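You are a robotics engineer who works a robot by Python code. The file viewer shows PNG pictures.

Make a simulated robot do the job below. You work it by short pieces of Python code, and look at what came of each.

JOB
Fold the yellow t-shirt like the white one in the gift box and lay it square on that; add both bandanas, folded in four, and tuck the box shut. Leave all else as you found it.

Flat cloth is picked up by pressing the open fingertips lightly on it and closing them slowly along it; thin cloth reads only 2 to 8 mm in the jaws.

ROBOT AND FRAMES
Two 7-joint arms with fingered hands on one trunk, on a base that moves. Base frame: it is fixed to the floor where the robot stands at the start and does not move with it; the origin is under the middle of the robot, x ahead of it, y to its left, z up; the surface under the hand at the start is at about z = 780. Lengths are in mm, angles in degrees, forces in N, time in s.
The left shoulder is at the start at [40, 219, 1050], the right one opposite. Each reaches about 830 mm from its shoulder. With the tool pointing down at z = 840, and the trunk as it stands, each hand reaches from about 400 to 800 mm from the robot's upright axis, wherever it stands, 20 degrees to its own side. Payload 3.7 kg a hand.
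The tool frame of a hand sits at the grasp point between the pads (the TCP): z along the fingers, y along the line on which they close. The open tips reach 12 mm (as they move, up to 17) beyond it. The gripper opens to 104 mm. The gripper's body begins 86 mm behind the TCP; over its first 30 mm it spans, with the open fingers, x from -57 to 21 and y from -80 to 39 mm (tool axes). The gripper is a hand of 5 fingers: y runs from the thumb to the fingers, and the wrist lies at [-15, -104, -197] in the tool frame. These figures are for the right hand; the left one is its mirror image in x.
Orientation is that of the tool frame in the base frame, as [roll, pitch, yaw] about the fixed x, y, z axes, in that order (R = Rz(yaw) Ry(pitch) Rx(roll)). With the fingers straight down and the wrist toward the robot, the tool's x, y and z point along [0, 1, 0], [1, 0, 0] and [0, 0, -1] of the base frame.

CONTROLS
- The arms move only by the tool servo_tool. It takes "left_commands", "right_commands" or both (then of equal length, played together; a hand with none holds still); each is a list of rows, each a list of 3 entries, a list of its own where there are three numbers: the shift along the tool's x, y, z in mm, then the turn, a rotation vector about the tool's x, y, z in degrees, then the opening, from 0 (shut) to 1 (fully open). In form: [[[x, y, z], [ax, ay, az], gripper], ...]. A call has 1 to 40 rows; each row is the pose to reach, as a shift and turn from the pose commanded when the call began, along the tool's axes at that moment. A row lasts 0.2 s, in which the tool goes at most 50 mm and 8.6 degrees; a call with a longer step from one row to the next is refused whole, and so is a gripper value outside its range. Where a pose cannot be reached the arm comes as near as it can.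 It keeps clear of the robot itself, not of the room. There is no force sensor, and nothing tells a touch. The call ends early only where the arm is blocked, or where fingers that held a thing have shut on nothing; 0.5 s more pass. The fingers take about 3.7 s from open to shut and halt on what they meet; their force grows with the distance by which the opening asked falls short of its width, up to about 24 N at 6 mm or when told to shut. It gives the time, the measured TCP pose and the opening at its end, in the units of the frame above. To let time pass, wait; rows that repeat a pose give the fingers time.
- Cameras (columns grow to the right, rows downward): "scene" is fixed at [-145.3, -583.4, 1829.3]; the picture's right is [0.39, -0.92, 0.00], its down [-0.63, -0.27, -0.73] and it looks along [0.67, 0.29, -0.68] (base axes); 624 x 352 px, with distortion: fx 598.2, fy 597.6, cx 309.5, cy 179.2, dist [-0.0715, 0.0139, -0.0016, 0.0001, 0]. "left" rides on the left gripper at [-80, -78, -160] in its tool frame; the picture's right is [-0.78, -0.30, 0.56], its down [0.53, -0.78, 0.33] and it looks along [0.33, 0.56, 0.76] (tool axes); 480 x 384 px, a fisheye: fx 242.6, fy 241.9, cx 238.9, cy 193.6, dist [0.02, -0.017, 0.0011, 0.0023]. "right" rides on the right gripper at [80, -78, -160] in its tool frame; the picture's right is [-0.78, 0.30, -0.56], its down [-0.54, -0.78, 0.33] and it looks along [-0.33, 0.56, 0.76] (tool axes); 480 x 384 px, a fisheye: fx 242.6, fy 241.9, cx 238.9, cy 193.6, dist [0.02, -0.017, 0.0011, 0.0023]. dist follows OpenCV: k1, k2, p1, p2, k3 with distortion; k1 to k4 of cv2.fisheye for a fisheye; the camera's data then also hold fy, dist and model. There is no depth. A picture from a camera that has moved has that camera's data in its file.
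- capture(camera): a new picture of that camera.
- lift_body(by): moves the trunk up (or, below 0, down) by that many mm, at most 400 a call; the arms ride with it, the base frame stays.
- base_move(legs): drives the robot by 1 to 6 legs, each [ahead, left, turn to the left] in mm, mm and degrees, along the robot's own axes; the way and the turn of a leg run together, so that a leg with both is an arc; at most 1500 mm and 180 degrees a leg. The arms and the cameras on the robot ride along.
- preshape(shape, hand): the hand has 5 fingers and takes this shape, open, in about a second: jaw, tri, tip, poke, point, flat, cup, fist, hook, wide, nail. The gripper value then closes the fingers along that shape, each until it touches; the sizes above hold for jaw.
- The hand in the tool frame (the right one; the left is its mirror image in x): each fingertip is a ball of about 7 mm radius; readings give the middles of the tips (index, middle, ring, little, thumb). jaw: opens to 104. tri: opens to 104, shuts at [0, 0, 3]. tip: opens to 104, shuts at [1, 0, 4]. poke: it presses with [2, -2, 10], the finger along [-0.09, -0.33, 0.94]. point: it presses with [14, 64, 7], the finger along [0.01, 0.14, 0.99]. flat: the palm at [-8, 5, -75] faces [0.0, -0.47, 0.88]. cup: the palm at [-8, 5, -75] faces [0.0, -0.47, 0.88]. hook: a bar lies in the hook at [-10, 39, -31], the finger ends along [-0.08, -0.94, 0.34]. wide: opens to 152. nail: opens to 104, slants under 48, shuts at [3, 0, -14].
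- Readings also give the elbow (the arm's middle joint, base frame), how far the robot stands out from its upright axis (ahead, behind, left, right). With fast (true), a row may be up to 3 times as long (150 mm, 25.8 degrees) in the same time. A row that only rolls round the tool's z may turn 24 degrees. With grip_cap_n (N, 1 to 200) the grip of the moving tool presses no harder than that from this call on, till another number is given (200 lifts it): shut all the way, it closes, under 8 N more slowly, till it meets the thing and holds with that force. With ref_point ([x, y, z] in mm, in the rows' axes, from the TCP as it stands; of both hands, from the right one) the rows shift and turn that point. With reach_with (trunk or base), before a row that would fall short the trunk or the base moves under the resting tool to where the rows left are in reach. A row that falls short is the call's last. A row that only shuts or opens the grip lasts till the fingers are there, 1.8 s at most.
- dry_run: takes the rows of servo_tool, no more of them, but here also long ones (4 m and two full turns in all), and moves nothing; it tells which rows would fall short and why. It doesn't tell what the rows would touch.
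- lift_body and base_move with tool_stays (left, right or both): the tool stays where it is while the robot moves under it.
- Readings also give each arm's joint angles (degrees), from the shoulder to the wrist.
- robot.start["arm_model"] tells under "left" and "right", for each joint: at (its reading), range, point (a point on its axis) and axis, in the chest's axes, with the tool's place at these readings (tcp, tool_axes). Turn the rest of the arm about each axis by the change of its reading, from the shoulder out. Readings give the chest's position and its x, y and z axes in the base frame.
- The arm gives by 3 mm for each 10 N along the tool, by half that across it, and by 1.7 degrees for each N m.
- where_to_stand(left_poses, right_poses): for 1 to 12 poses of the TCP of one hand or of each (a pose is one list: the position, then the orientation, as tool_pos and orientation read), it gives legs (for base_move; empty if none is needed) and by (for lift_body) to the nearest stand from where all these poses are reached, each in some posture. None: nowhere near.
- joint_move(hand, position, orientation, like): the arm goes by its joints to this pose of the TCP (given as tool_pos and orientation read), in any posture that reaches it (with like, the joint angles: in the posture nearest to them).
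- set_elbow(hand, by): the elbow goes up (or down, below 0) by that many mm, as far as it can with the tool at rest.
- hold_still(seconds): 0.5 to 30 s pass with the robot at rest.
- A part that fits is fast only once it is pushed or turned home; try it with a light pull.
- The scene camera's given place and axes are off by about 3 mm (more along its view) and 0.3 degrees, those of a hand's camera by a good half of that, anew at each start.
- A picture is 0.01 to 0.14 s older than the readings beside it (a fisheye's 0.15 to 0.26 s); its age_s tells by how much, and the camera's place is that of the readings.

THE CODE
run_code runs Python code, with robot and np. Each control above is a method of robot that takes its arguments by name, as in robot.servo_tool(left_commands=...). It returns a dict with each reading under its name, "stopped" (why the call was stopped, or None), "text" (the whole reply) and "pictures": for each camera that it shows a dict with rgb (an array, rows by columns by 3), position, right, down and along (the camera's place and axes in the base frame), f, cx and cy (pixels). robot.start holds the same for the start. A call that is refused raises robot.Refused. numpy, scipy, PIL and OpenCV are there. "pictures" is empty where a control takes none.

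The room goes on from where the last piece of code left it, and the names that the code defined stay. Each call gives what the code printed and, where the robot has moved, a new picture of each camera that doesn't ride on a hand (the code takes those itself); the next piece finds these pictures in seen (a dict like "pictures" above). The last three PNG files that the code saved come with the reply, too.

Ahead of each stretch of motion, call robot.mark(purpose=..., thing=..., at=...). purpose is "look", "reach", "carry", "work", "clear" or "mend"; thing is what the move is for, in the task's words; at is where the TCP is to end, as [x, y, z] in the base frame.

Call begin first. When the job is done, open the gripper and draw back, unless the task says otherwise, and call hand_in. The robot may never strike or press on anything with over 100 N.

Request:
begin()

```text
The code runs in /workdir/runs/start0.
time_s: 0.0
left_tool_pos: [424.3, -47.2, 934.2]
left_orientation: [-179.7, 0.0, 90.2]
left_width: 103.6
left_shape: jaw
left_fingertips: [[-5.9, 58.0, 2.8], [10.7, 58.9, 4.2], [28.2, 59.5, 0.0], [42.4, 56.9, -19.1], [0.1, -59.0, 2.3]]
left_joint angles: [103.2, 11.3, -86.7, 109.9, 67.6, -96.3, 96.9]
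left_elbow: [346.1, 261.8, 1122.9]
right_tool_pos: [399.5, -436.4, 979.7]
right_orientation: [179.9, -0.2, 89.8]
right_width: 103.6
right_shape: jaw
right_fingertips: [[6.0, 57.6, 3.0], [-11.4, 59.0, 3.9], [-28.3, 59.1, 0.1], [-43.1, 57.0, -18.6], [-0.3, -58.7, 2.0]]
right_joint angles: [25.9, 70.9, 15.7, 114.2, 74.2, -101.0, 18.3]
right_elbow: [100.0, -521.0, 970.0]
trunk travel left (down, up): [-287.0, 185.0]
robot x, y, heading: [-0.3, 1.2, -0.1]
stands out: [500.0, 400.0, 320.0, 590.0]
chest position: [0.9, -2.2, 1049.0]
chest axes: [[1.0, 0.0, -0.0011], [0.0, 1.0, 0.0021], [0.0011, -0.0021, 1.0]]
at 0 s; pictures: scene
```

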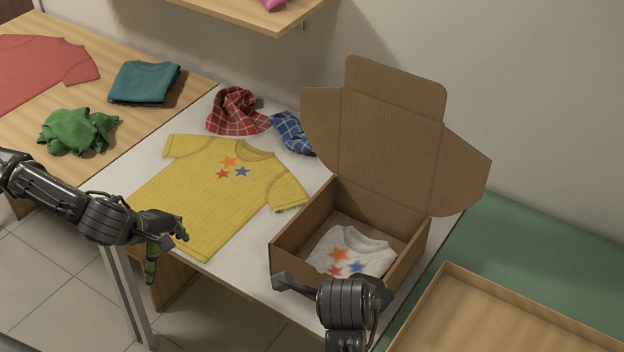

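```python
import cv2, json
from PIL import Image
print(robot.start.keys())
print(robot.start['text'] if 'text' in robot.start else '')
print(robot.start['arm_model'])
P={}
for c in ['scene','left','right']:
    r=robot.capture(camera=c)
    p=r['pictures'][c]; P[c]=p
    print(c,{k:v for k,v in p.items() if k!='rgb'})
    im=Image.fromarray(p['rgb']); s=3 if c=='scene' else 2
    im.resize((im.width*s,im.height*s),Image.LANCZOS).save(f'{c}0.png')
```

```text
dict_keys(['stopped', 'text', 'time_s', 'left_tool_pos', 'left_orientation', 'left_width', 'left_shape', 'left_fingertips', 'left_joint angles', 'left_elbow', 'right_tool_pos', 'right_orientation', 'right_width', 'right_shape', 'right_fingertips', 'right_joint angles', 'right_elbow', 'trunk travel left (down, up)', 'robot x, y, heading', 'stands out', 'chest position', 'chest axes', 'pictures', 'arm_model'])
time_s: 0.0
left_tool_pos: [424.3, -47.2, 934.2]
left_orientation: [-179.7, 0.0, 90.2]
left_width: 103.6
left_shape: jaw
left_fingertips: [[-5.9, 58.0, 2.8], [10.7, 58.9, 4.2], [28.2, 59.5, 0.0], [42.4, 56.9, -19.1], [0.1, -59.0, 2.3]]
left_joint angles: [103.2, 11.3, -86.7, 109.9, 67.6, -96.3, 96.9]
left_elbow: [346.1, 261.8, 1122.9]
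right_tool_pos: [399.5, -436.4, 979.7]
right_orientation: [179.9, -0.2, 89.8]
right_width: 103.6
right_shape: jaw
right_fingertips: [[6.0, 57.6, 3.0], [-11.4, 59.0, 3.9], [-28.3, 59.1, 0.1], [-43.1, 57.0, -18.6], [-0.3, -58.7, 2.0]]
right_joint angles: [25.9, 70.9, 15.7, 114.2, 74.2, -101.0, 18.3]
right_elbow: [100.0, -521.0, 970.0]
trunk travel left (down, up): [-287.0, 185.0]
robot x, y, heading: [-0.3, 1.2, -0.1]
stands out: [500.0, 400.0, 320.0, 590.0]
chest position: [0.9, -2.2, 1049.0]
chest axes: [[1.0, 0.0, -0.0011], [0.0, 1.0, 0.0021], [0.0011, -0.0021, 1.0]]
{'left': {'at': [103.18, 11.32, -86.73, 109.86, 67.64, -96.31, 96.87], 'range': [[-66.0, 170.0], [-23.0, 147.0], [-147.0, 147.0], [2.0, 144.0], [-164.0, 164.0], [-115.0, 115.0], [-172.0, 172.0]], 'point': [[38.9, 152.8, 0.3], [38.9, 221.4, 0.2], [129.7, 240.1, 21.5], [345.2, 264.2, 73.3], [349.6, 168.7, 80.1], [318.4, -27.8, 84.1], [351.3, -27.9, 40.1]], 'axis': [[0.0, -1.0, 0.0021], [-0.229, 0.0021, 0.9734], [-0.9545, -0.1968, -0.2241], [0.2395, -0.058, -0.9692], [0.1572, 0.9874, -0.0202], [-0.7949, 0.1143, -0.5959], [-0.5998, 0.0005, 0.8002]], 'slides': [False, False, False, False, False, False, False], 'tcp': [422.4, -43.1, -113.3], 'tool_axes': [[-0.004, 1.0, -0.0036], [1.0, 0.004, -0.0025], [-0.0025, -0.0036, -1.0]]}, 'right': {'at': [25.93, 70.94, 15.71, 114.16, 74.19, -100.95, 18.33], 'range': [[-66.0, 170.0], [-23.0, 147.0], [-147.0, 147.0], [2.0, 144.0], [-164.0, 164.0], [-115.0, 115.0], [-172.0, 172.0]], 'point': [[38.9, -148.4, 0.9], [38.9, -216.9, 1.1], [52.5, -306.9, -26.7], [99.4, -518.7, -78.4], [167.0, -507.8, -11.4], [292.2, -446.6, 130.8], [325.4, -446.7, 87.0]], 'axis': [[0.0, -1.0, 0.0021], [-0.8988, -0.0009, -0.4383], [0.1431, -0.9458, -0.2916], [-0.6422, -0.3129, 0.6998], [0.6285, 0.3076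, 0.7144], [0.2472, -0.9498, 0.1915], [0.6046, -0.0033, -0.7965]], 'slides': [False, False, False, False, False, False, False], 'tcp': [397.3, -432.2, -66.1], 'tool_axes': [[0.0035, 1.0, -0.0015], [1.0, -0.0035, 0.0035], [0.0035, -0.0015, -1.0]]}}
scene {'position': array([-145.3, -583.4, 1829.3]), 'right': array([ 0.3917, -0.9201,  0.    ]), 'down': array([-0.6271, -0.267 , -0.7318]), 'along': array([ 0.6733,  0.2867, -0.6816]), 'f': 598.2, 'cx': 309.5, 'cy': 179.2, 'fy': 597.6, 'dist': array([-0.0715,  0.0139, -0.0016,  0.0001,  0.    ]), 'model': 'radial', 'age_s': 0.04}
left {'position': array([ 347.7, -127.3, 1094.2]), 'right': array([-0.2959, -0.7763, -0.5564]), 'down': array([-0.7805,  0.5324, -0.3277]), 'along': array([ 0.5507,  0.3373, -0.7635]), 'f': 242.6, 'cx': 238.9, 'cy': 193.6, 'fy': 241.9, 'dist': array([ 0.02  , -0.017 ,  0.0011,  0.0023]), 'model': 'fisheye', 'age_s': 0.231}
right {'position': array([ 321.3, -356.8, 1140.2]), 'right': array([ 0.2928, -0.7793,  0.5541]), 'down': array([-0.7784, -0.5308, -0.3352]), 'along': array([ 0.5553, -0.3332, -0.762 ]), 'f': 242.6, 'cx': 238.9, 'cy': 193.6, 'fy': 241.9, 'dist': array([ 0.02  , -0.017 ,  0.0011,  0.0023]), 'model': 'fisheye', 'age_s': 0.161}
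at 0 s; pictures: scene0.png, left0.png, right0.png
```

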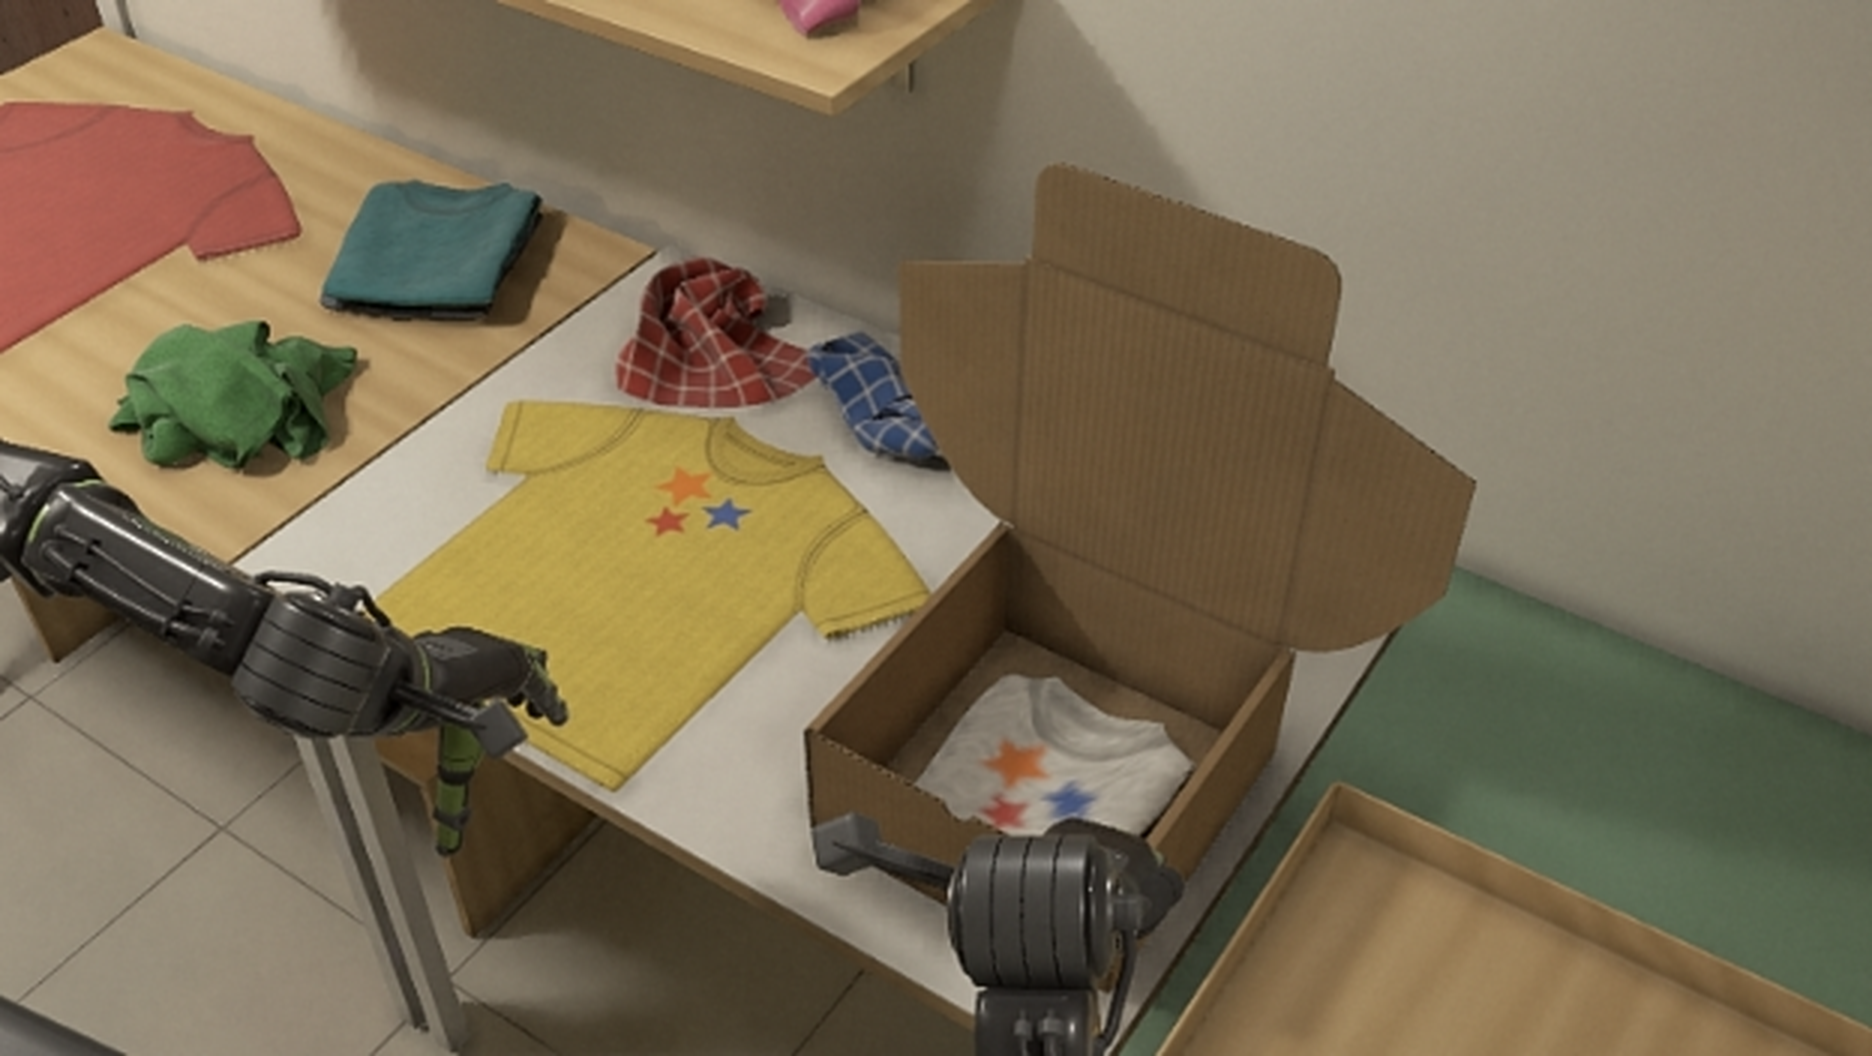

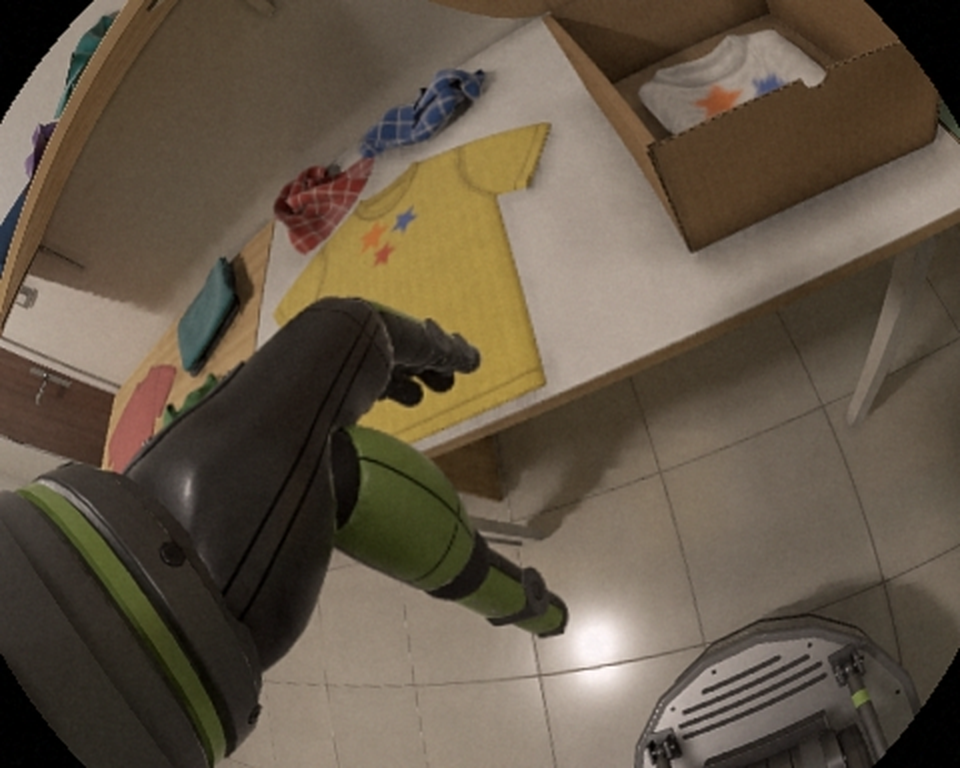

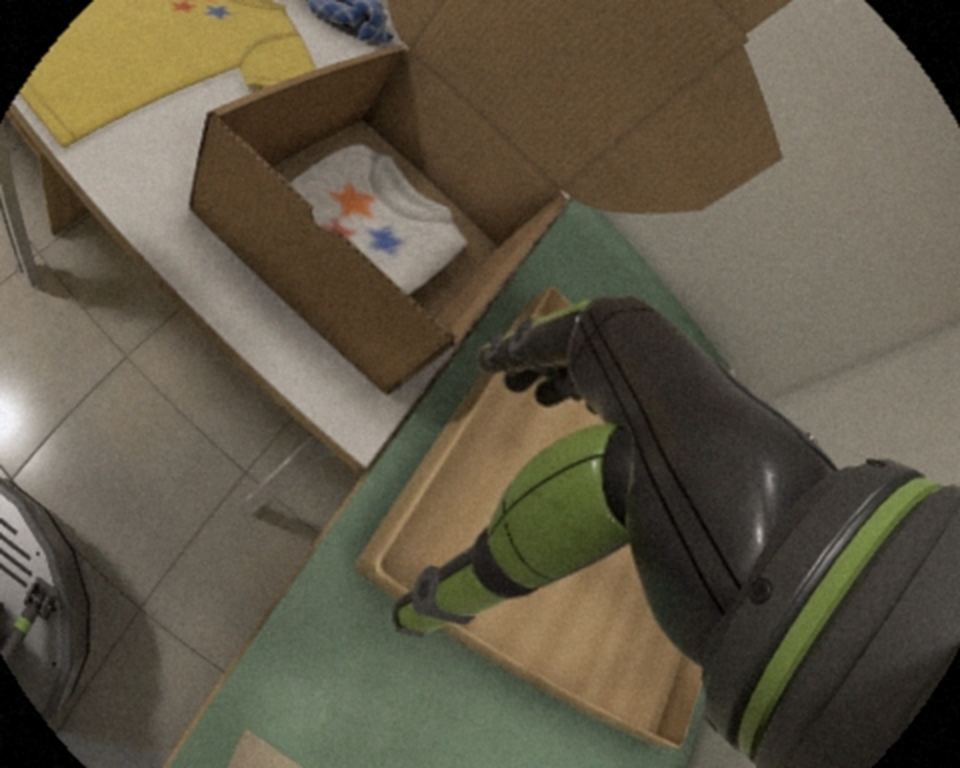

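```python
from scipy.spatial.transform import Rotation as Rot
from PIL import ImageDraw
def proj(p,X):
    X=np.asarray(X,float).reshape(-1,3)-p['position']
    c=np.stack([X@p['right'],X@p['down'],X@p['along']],1)
    d=p['dist']
    if p['model']=='fisheye':
        r=np.hypot(c[:,0],c[:,1])+1e-9; th=np.arctan2(r,c[:,2])
        td=th*(1+d[0]*th**2+d[1]*th**4+d[2]*th**6+d[3]*th**8)
        x=c[:,0]/r*td; y=c[:,1]/r*td
        bad=th>1.5
    else:
        x0=c[:,0]/c[:,2]; y0=c[:,1]/c[:,2]; r2=x0*x0+y0*y0
        k=1+d[0]*r2+d[1]*r2**2+d[4]*r2**3
        x=x0*k+2*d[2]*x0*y0+d[3]*(r2+2*x0*x0); y=y0*k+d[2]*(r2+2*y0*y0)+2*d[3]*x0*y0
        bad=(c[:,2]<0)|(r2>1.5)
    o=np.stack([p['f']*x+p['cx'],p['fy']*y+p['cy']],1); o[bad]=-1e4
    return o
def ray(p,uv):
    K=np.array([[p['f'],0,p['cx']],[0,p['fy'],p['cy']],[0,0,1]])
    uv=np.array(uv,float).reshape(1,1,2)
    if p['model']=='fisheye':
        xd=(uv[0,0,0]-p['cx'])/p['f']; yd=(uv[0,0,1]-p['cy'])/p['fy']; td=np.hypot(xd,yd)+1e-9; th=td; d=p['dist']
        for i in range(30): th=td/(1+d[0]*th**2+d[1]*th**4+d[2]*th**6+d[3]*th**8)
        v=np.array([xd/td*np.sin(th),yd/td*np.sin(th),np.cos(th)])
    else:
        n=cv2.undistortPoints(uv,K,np.array(p['dist']))[0,0]; v=np.array([n[0],n[1],1])
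    w=v[0]*p['right']+v[1]*p['down']+v[2]*p['along']
    return w/np.linalg.norm(w)
def px(uv,s,off=(0,0)): return ((uv[0]+.5)/s-.5+off[0],(uv[1]+.5)/s-.5+off[1])
def onz(p,uv,z,s=1,off=(0,0)):
    r=ray(p,px(uv,s,off)); return p['position']+r*(z-p['position'][2])/r[2]
def tri(*obs):
    A=np.zeros((3,3));b=np.zeros(3);L=[]
    for o in obs:
        p,uv,s=o[:3]; off=o[3] if len(o)>3 else (0,0)
        r=ray(p,px(uv,s,off)); M=np.eye(3)-np.outer(r,r); A+=M;b+=M@p['position'];L.append((M,p['position']))
    X=np.linalg.solve(A,b)
    return X.round(1),[round(float(np.linalg.norm(M@(X-o))),1) for M,o in L]
def ortho(p,z,xr=(400,1100),yr=(-550,450),s=1.5,name=None,grid=50,pts=None):
    # picture: up = +x, left = +y
    H=int((xr[1]-xr[0])*s);W=int((yr[1]-yr[0])*s)
    xs=xr[1]-np.arange(H)/s; ys=yr[1]-np.arange(W)/s
    XX,YY=np.meshgrid(xs,ys,indexing='ij')
    uv=proj(p,np.stack([XX.ravel(),YY.ravel(),np.full(XX.size,z)],1)).astype(np.float32)
    im=cv2.remap(p['rgb'],uv[:,0].reshape(H,W),uv[:,1].reshape(H,W),cv2.INTER_CUBIC)
    raw=im.copy()
    if grid:
        ov=im.copy()
        for x in range(int(np.ceil(xr[0]/grid)*grid),xr[1]+1,grid):
            v=int((xr[1]-x)*s); cv2.line(ov,(0,v),(W,v),(0,255,255),1)
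        for y in range(int(np.ceil(yr[0]/grid)*grid),yr[1]+1,grid):
            u=int((yr[1]-y)*s); cv2.line(ov,(u,0),(u,H),(0,255,255),1)
        im=cv2.addWeighted(ov,.3,im,.7,0)
        for x in range(int(np.ceil(xr[0]/grid)*grid),xr[1]+1,grid):
            v=int((xr[1]-x)*s); cv2.putText(im,str(x),(2,v-2),0,.45,(255,255,255),1,cv2.LINE_AA)
        for y in range(int(np.ceil(yr[0]/grid)*grid),yr[1]+1,grid):
            u=int((yr[1]-y)*s); cv2.putText(im,str(y),(u+2,14),0,.45,(255,255,255),1,cv2.LINE_AA)
    if pts is not None:
        for q in pts: cv2.circle(im,(int((yr[1]-q[1])*s),int((xr[1]-q[0])*s)),4,(255,0,255),1)
    if name: Image.fromarray(im).save(name)
    return im
def show(p,name,s=2,box=None,pts=None,gain=1):
    im=p['rgb']
    if gain!=1: im=np.clip(255*(im/255.)**(1/gain),0,255).astype(np.uint8)
    im=Image.fromarray(im); off=(0,0)
    if box: im=im.crop(box); off=box[:2]
    im=im.resize((int(im.width*s),int(im.height*s)),Image.LANCZOS)
    if pts is not None:
        d=ImageDraw.Draw(im)
        for i,uv in enumerate(proj(p,pts)):
            u=(uv[0]-off[0]+.5)*s-.5;v=(uv[1]-off[1]+.5)*s-.5
            d.ellipse([u-3,v-3,u+3,v+3],outline=(255,0,255)); d.text((u+4,v),str(i),fill=(0,255,255))
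    im.save(name)
S,L,R=P['scene'],P['left'],P['right']
print('hem R corner',tri((S,(618,790),3),(L,(545,385),2),(R,(65,146),2)))
print('blue star',tri((S,(727,515),3),(L,(405,219),2),(R,(218,12),2)))
print('red star',tri((S,(666,521),3),(L,(383,255),2),(R,(182,6),2)))
print('box FL top',tri((S,(808,731),3),(L,(649,148),2),(R,(210,113),2)))
print('box BL top',tri((S,(1003,524),3),(L,(545,17),2),(R,(402,46),2)))
print('box BR top',tri((S,(1293,650),3),(R,(566,196),2)))
print('box FR top',tri((L,(902,42),2),(R,(452,343),2)))
print('box FL bot',tri((L,(692,251),2),(R,(191,207),2)))
print('box FR bot',tri((L,(937,140),2),(R,(388,392),2)))
print('white orange star',tri((S,(1016,763),3),(L,(718,100),2),(R,(353,201),2)))
print('white blue star',tri((S,(1071,800),3),(L,(768,86),2),(R,(385,240),2)))
print('lid top right',tri((S,(1332,370),3),(R,(746,40),2)))
print('flap tip right',tri((S,(1475,482),3),(R,(781,157),2)))
print('flap 2 right',tri((S,(1447,596),3),(R,(706,208),2)))
ortho(S,781,name='o1.png');ortho(L,781,name='o2.png');ortho(R,781,name='o3.png');
```

```text
hem R corner (array([544.1, -40. , 780.3]), [3.5, 3.8, 2.9])
blue star (array([848.6,  26. , 781. ]), [4.9, 3.3, 2.4])
red star (array([824. ,  72.7, 778.2]), [5.2, 4.1, 2.3])
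box FL top (array([ 565. , -194.2,  896.2]), [3.7, 1.5, 2.9])
box BL top (array([ 813. , -240.5,  894.3]), [4.5, 2.9, 2.8])
box BR top (array([ 767. , -478.3,  897.9]), [1.7, 1.7])
box FR top (array([ 565.4, -451.3,  844.3]), [5.0, 5.0])
box FL bot (array([ 567.2, -195.4,  782.4]), [1.5, 1.5])
box FR bot (array([ 518.7, -434.1,  787.8]), [2.2, 2.2])
white orange star (array([ 667.8, -309.1,  803.1]), [2.7, 0.5, 2.9])
white blue star (array([ 652.8, -357.5,  799.8]), [2.6, 0.8, 2.8])
lid top right (array([ 773. , -469.4, 1141.4]), [3.8, 3.8])
flap tip right (array([ 753.6, -570.4, 1098.8]), [2.8, 2.8])
flap 2 right (array([ 747.7, -571.1, 1006.8]), [1.0, 1.0])
at 0 s; pictures: o1.png, o2.png, o3.png
```

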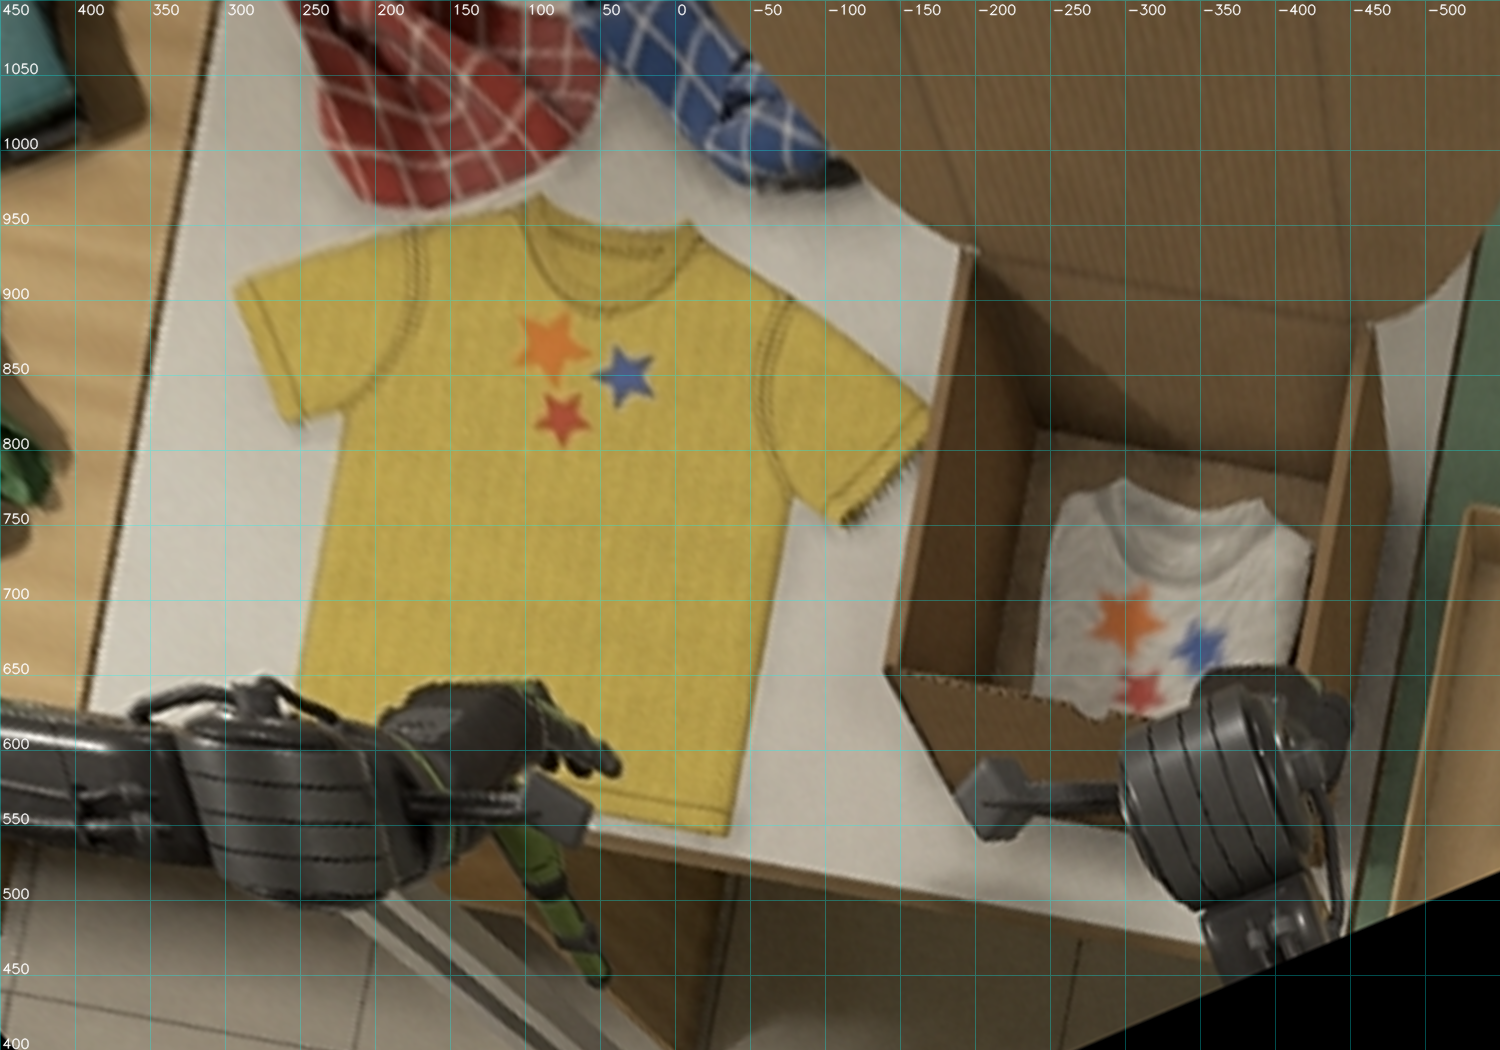

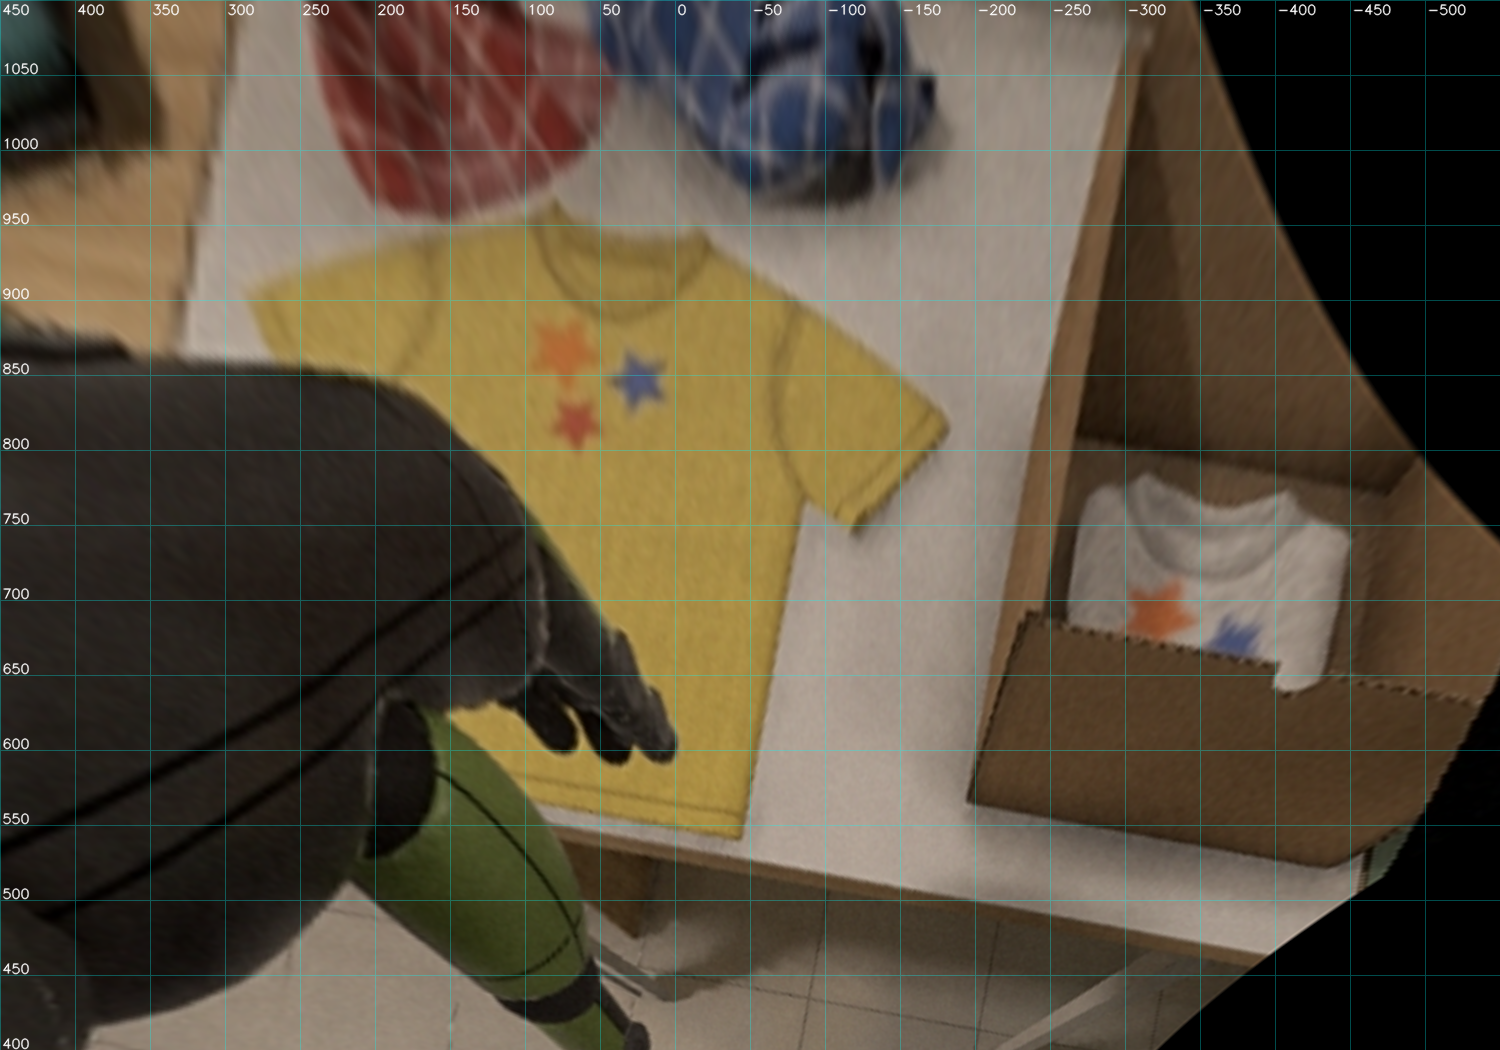

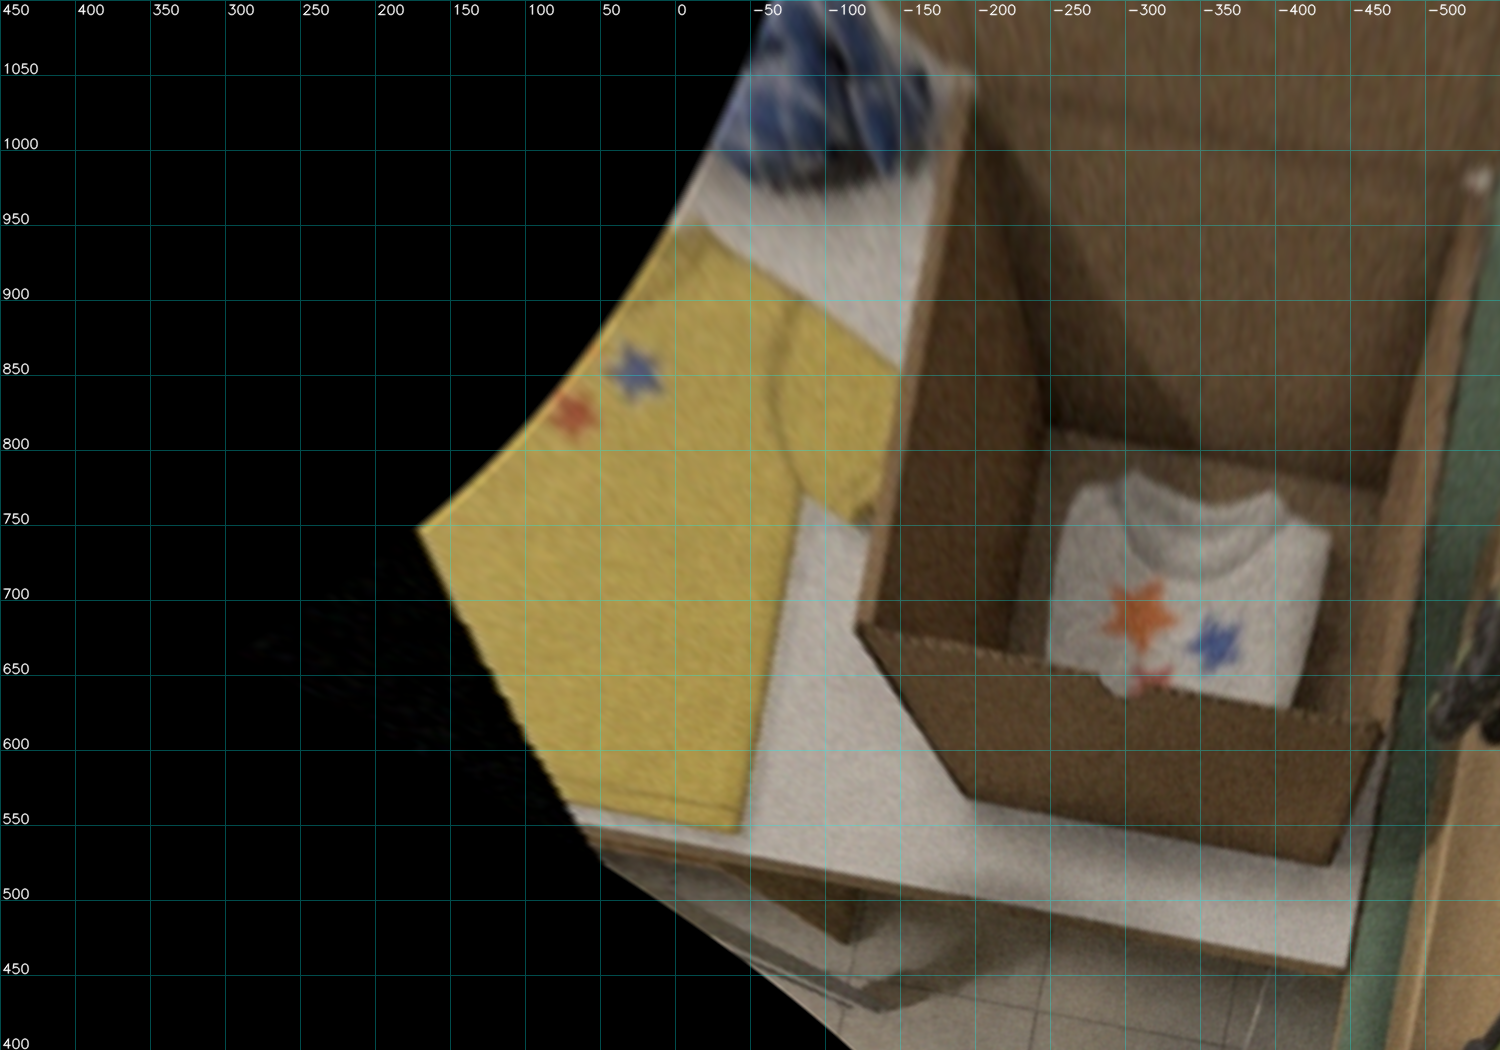

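```python
import time
TH=np.radians(-10.5)
U=np.array([np.cos(TH),np.sin(TH),0]);V=np.array([-np.sin(TH),np.cos(TH),0]);Z=np.array([0,0,1.])
RT=np.stack([U,V,Z],1)
def T2B(q): return np.asarray(q,float)@RT.T
def B2T(x): return np.asarray(x,float)@RT
def toT(p):
    q=dict(p)
    for k in ['position','right','down','along']: q[k]=B2T(p[k])
    return q
St,Lt,Rt=toT(S),toT(L),toT(R)
ortho(St,781,(480,1230),(-420,580),1.5,'o1.png')
show(S,'z1.png',9,(190,70,330,170))
show(L,'z2.png',9,(120,20,260,140))
print('shelf corner',tri((St,(832,100),3),(Lt,(150,0),2)))
```

```text
shelf corner (array([ 910. ,  156.6, 1167.5]), [35.9, 35.9])
at 0 s; pictures: o1.png, z1.png, z2.png
```

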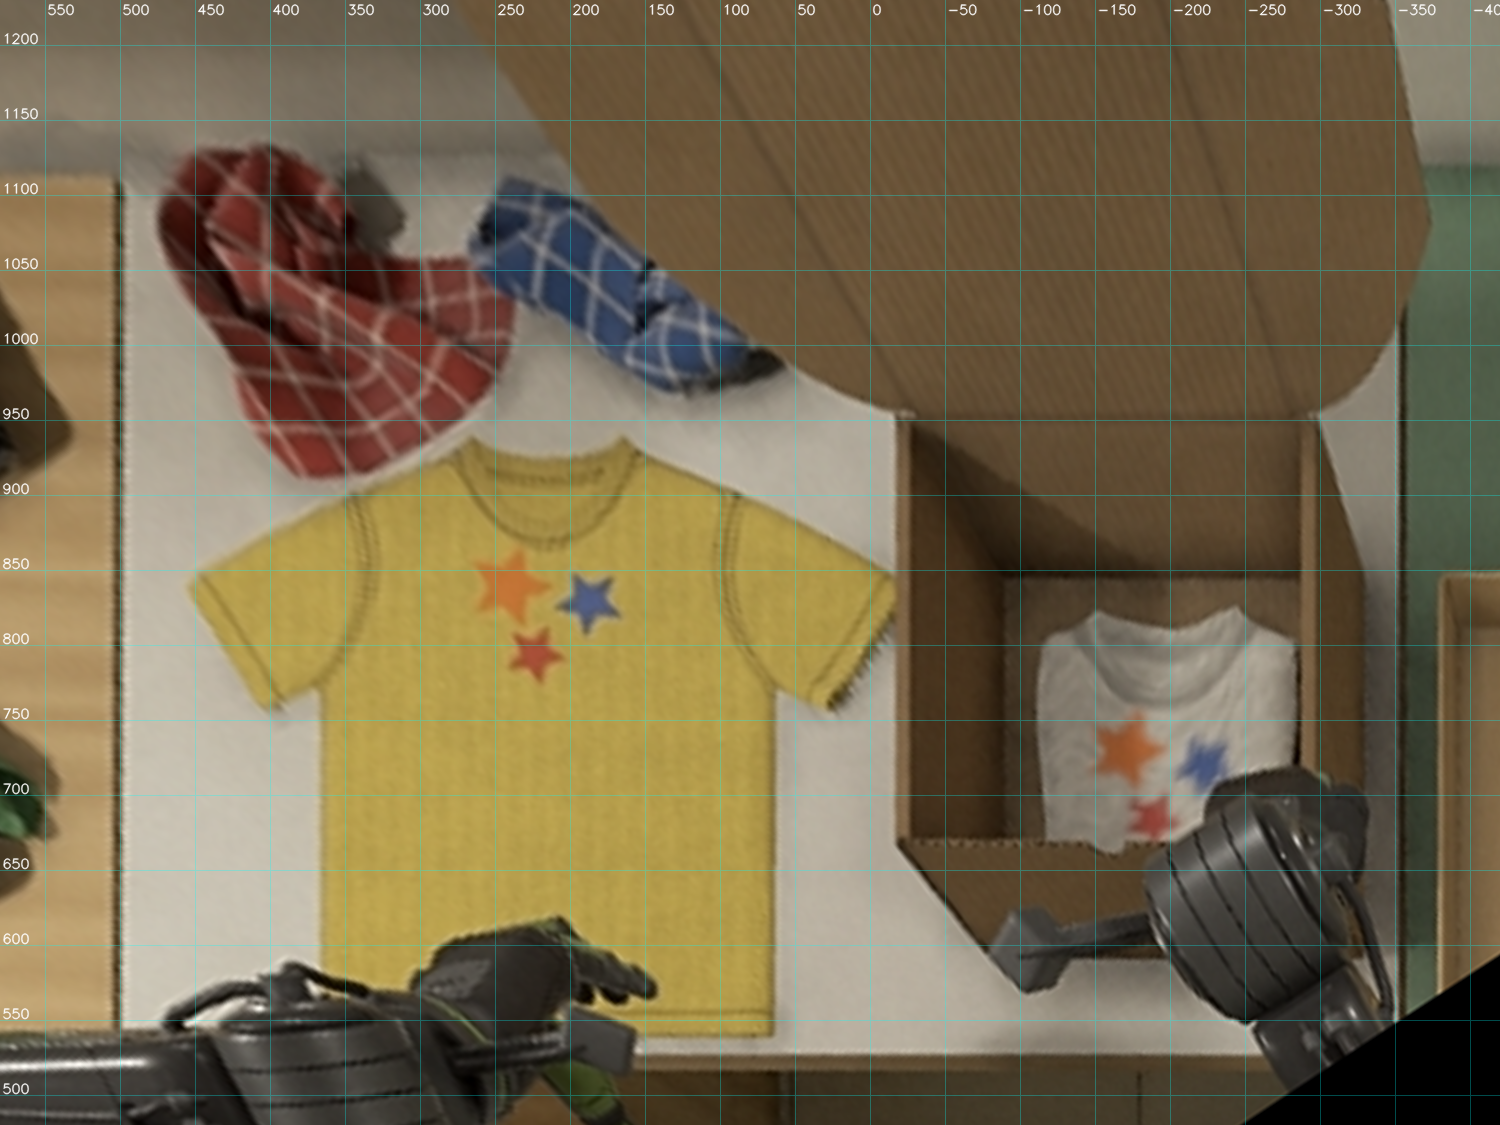

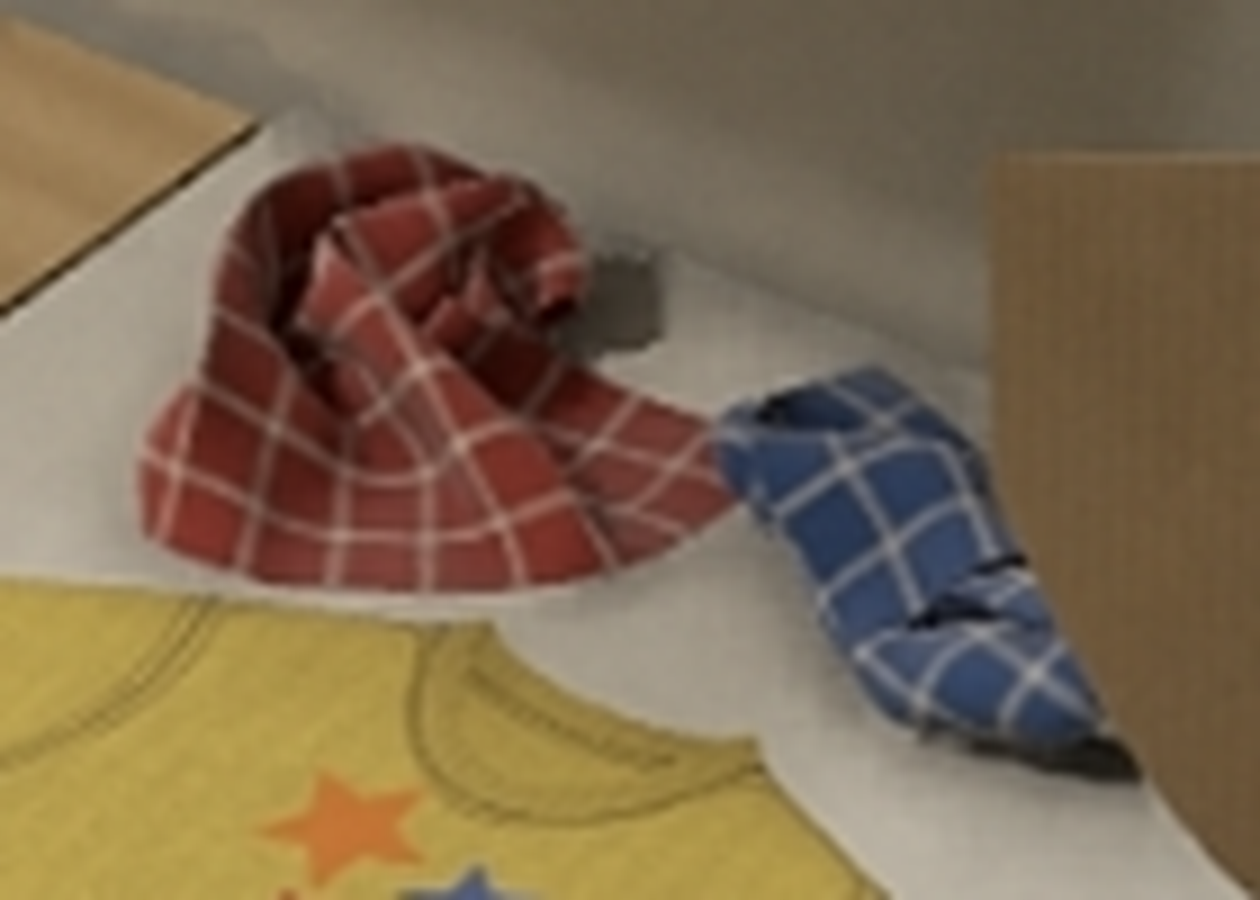

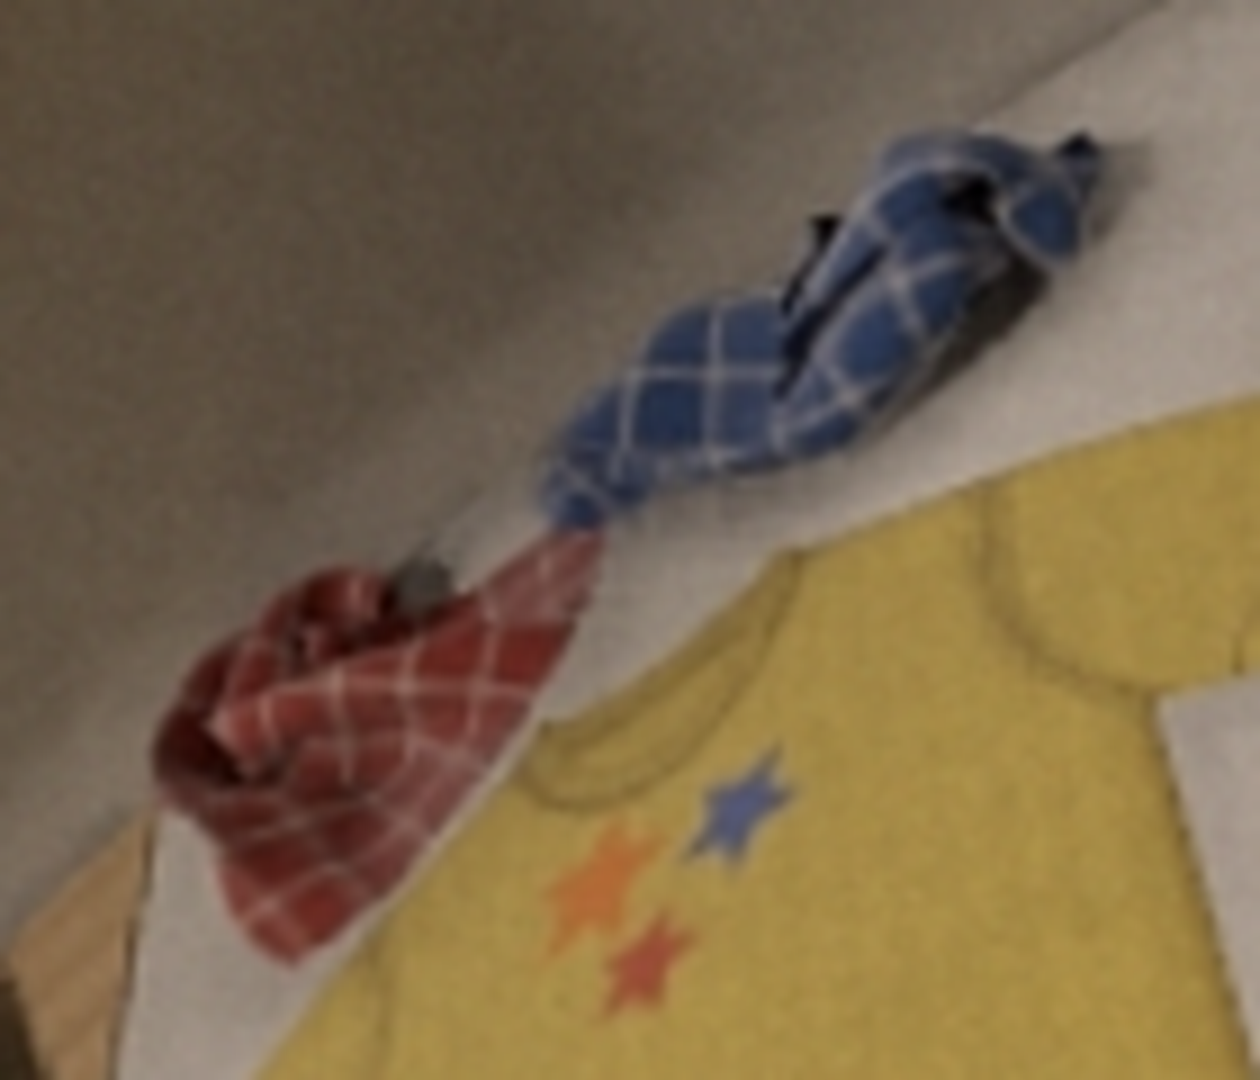

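```python
from scipy.optimize import least_squares
def uzline(p,uv,s):
    r=ray(p,px(uv,s)); return p['position'][[0,2]],r[[0,2]]/np.linalg.norm(r[[0,2]])
def inter(a,b):
    t=np.linalg.solve(np.stack([a[1],-b[1]],1),b[0]-a[0]); return a[0]+t[0]*a[1]
for uvL in [(140,15),(75,130),(20,250),(165,15),(100,130),(35,250)]:
    print(uvL,inter(uzline(St,(832,98),3),uzline(Lt,uvL,2)).round(),inter(uzline(St,(832,113),3),uzline(Lt,uvL,2)).round())
show(L,'z2.png',5,(0,0,200,200),gain=1.3)
# correspondences
C=[((618,790),(545,385),(65,146)),((727,515),(405,219),(218,12)),((666,521),(383,255),(182,6)),((808,731),(649,148),(210,113)),((1003,524),(545,17),(402,46)),((1016,763),(718,100),(353,201)),((1071,800),(768,86),(385,240))]
for c in C: print(tri((Lt,c[1],2),(Rt,c[2],2)))
```

```text
(140, 15) [ 899. 1178.] [ 885. 1175.]
(75, 130) [ 905. 1174.] [ 891. 1171.]
(20, 250) [ 896. 1180.] [ 882. 1178.]
(165, 15) [ 930. 1156.] [ 914. 1154.]
(100, 130) [ 946. 1145.] [ 930. 1144.]
(35, 250) [ 928. 1158.] [ 912. 1156.]
(array([542.3,  57.9, 779.9]), [2.8, 2.8])
(array([829.8, 177.4, 780.8]), [1.4, 1.4])
(array([794.8, 216.3, 780.1]), [1.9, 1.9])
(array([593.4, -89.2, 893.5]), [0.8, 0.8])
(array([847. , -89.7, 891.6]), [1.5, 1.5])
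(array([ 717.7, -183.7,  798.4]), [0.2, 0.2])
(array([ 711.5, -234.6,  794.9]), [0.1, 0.1])
at 0 s; pictures: z2.png
```

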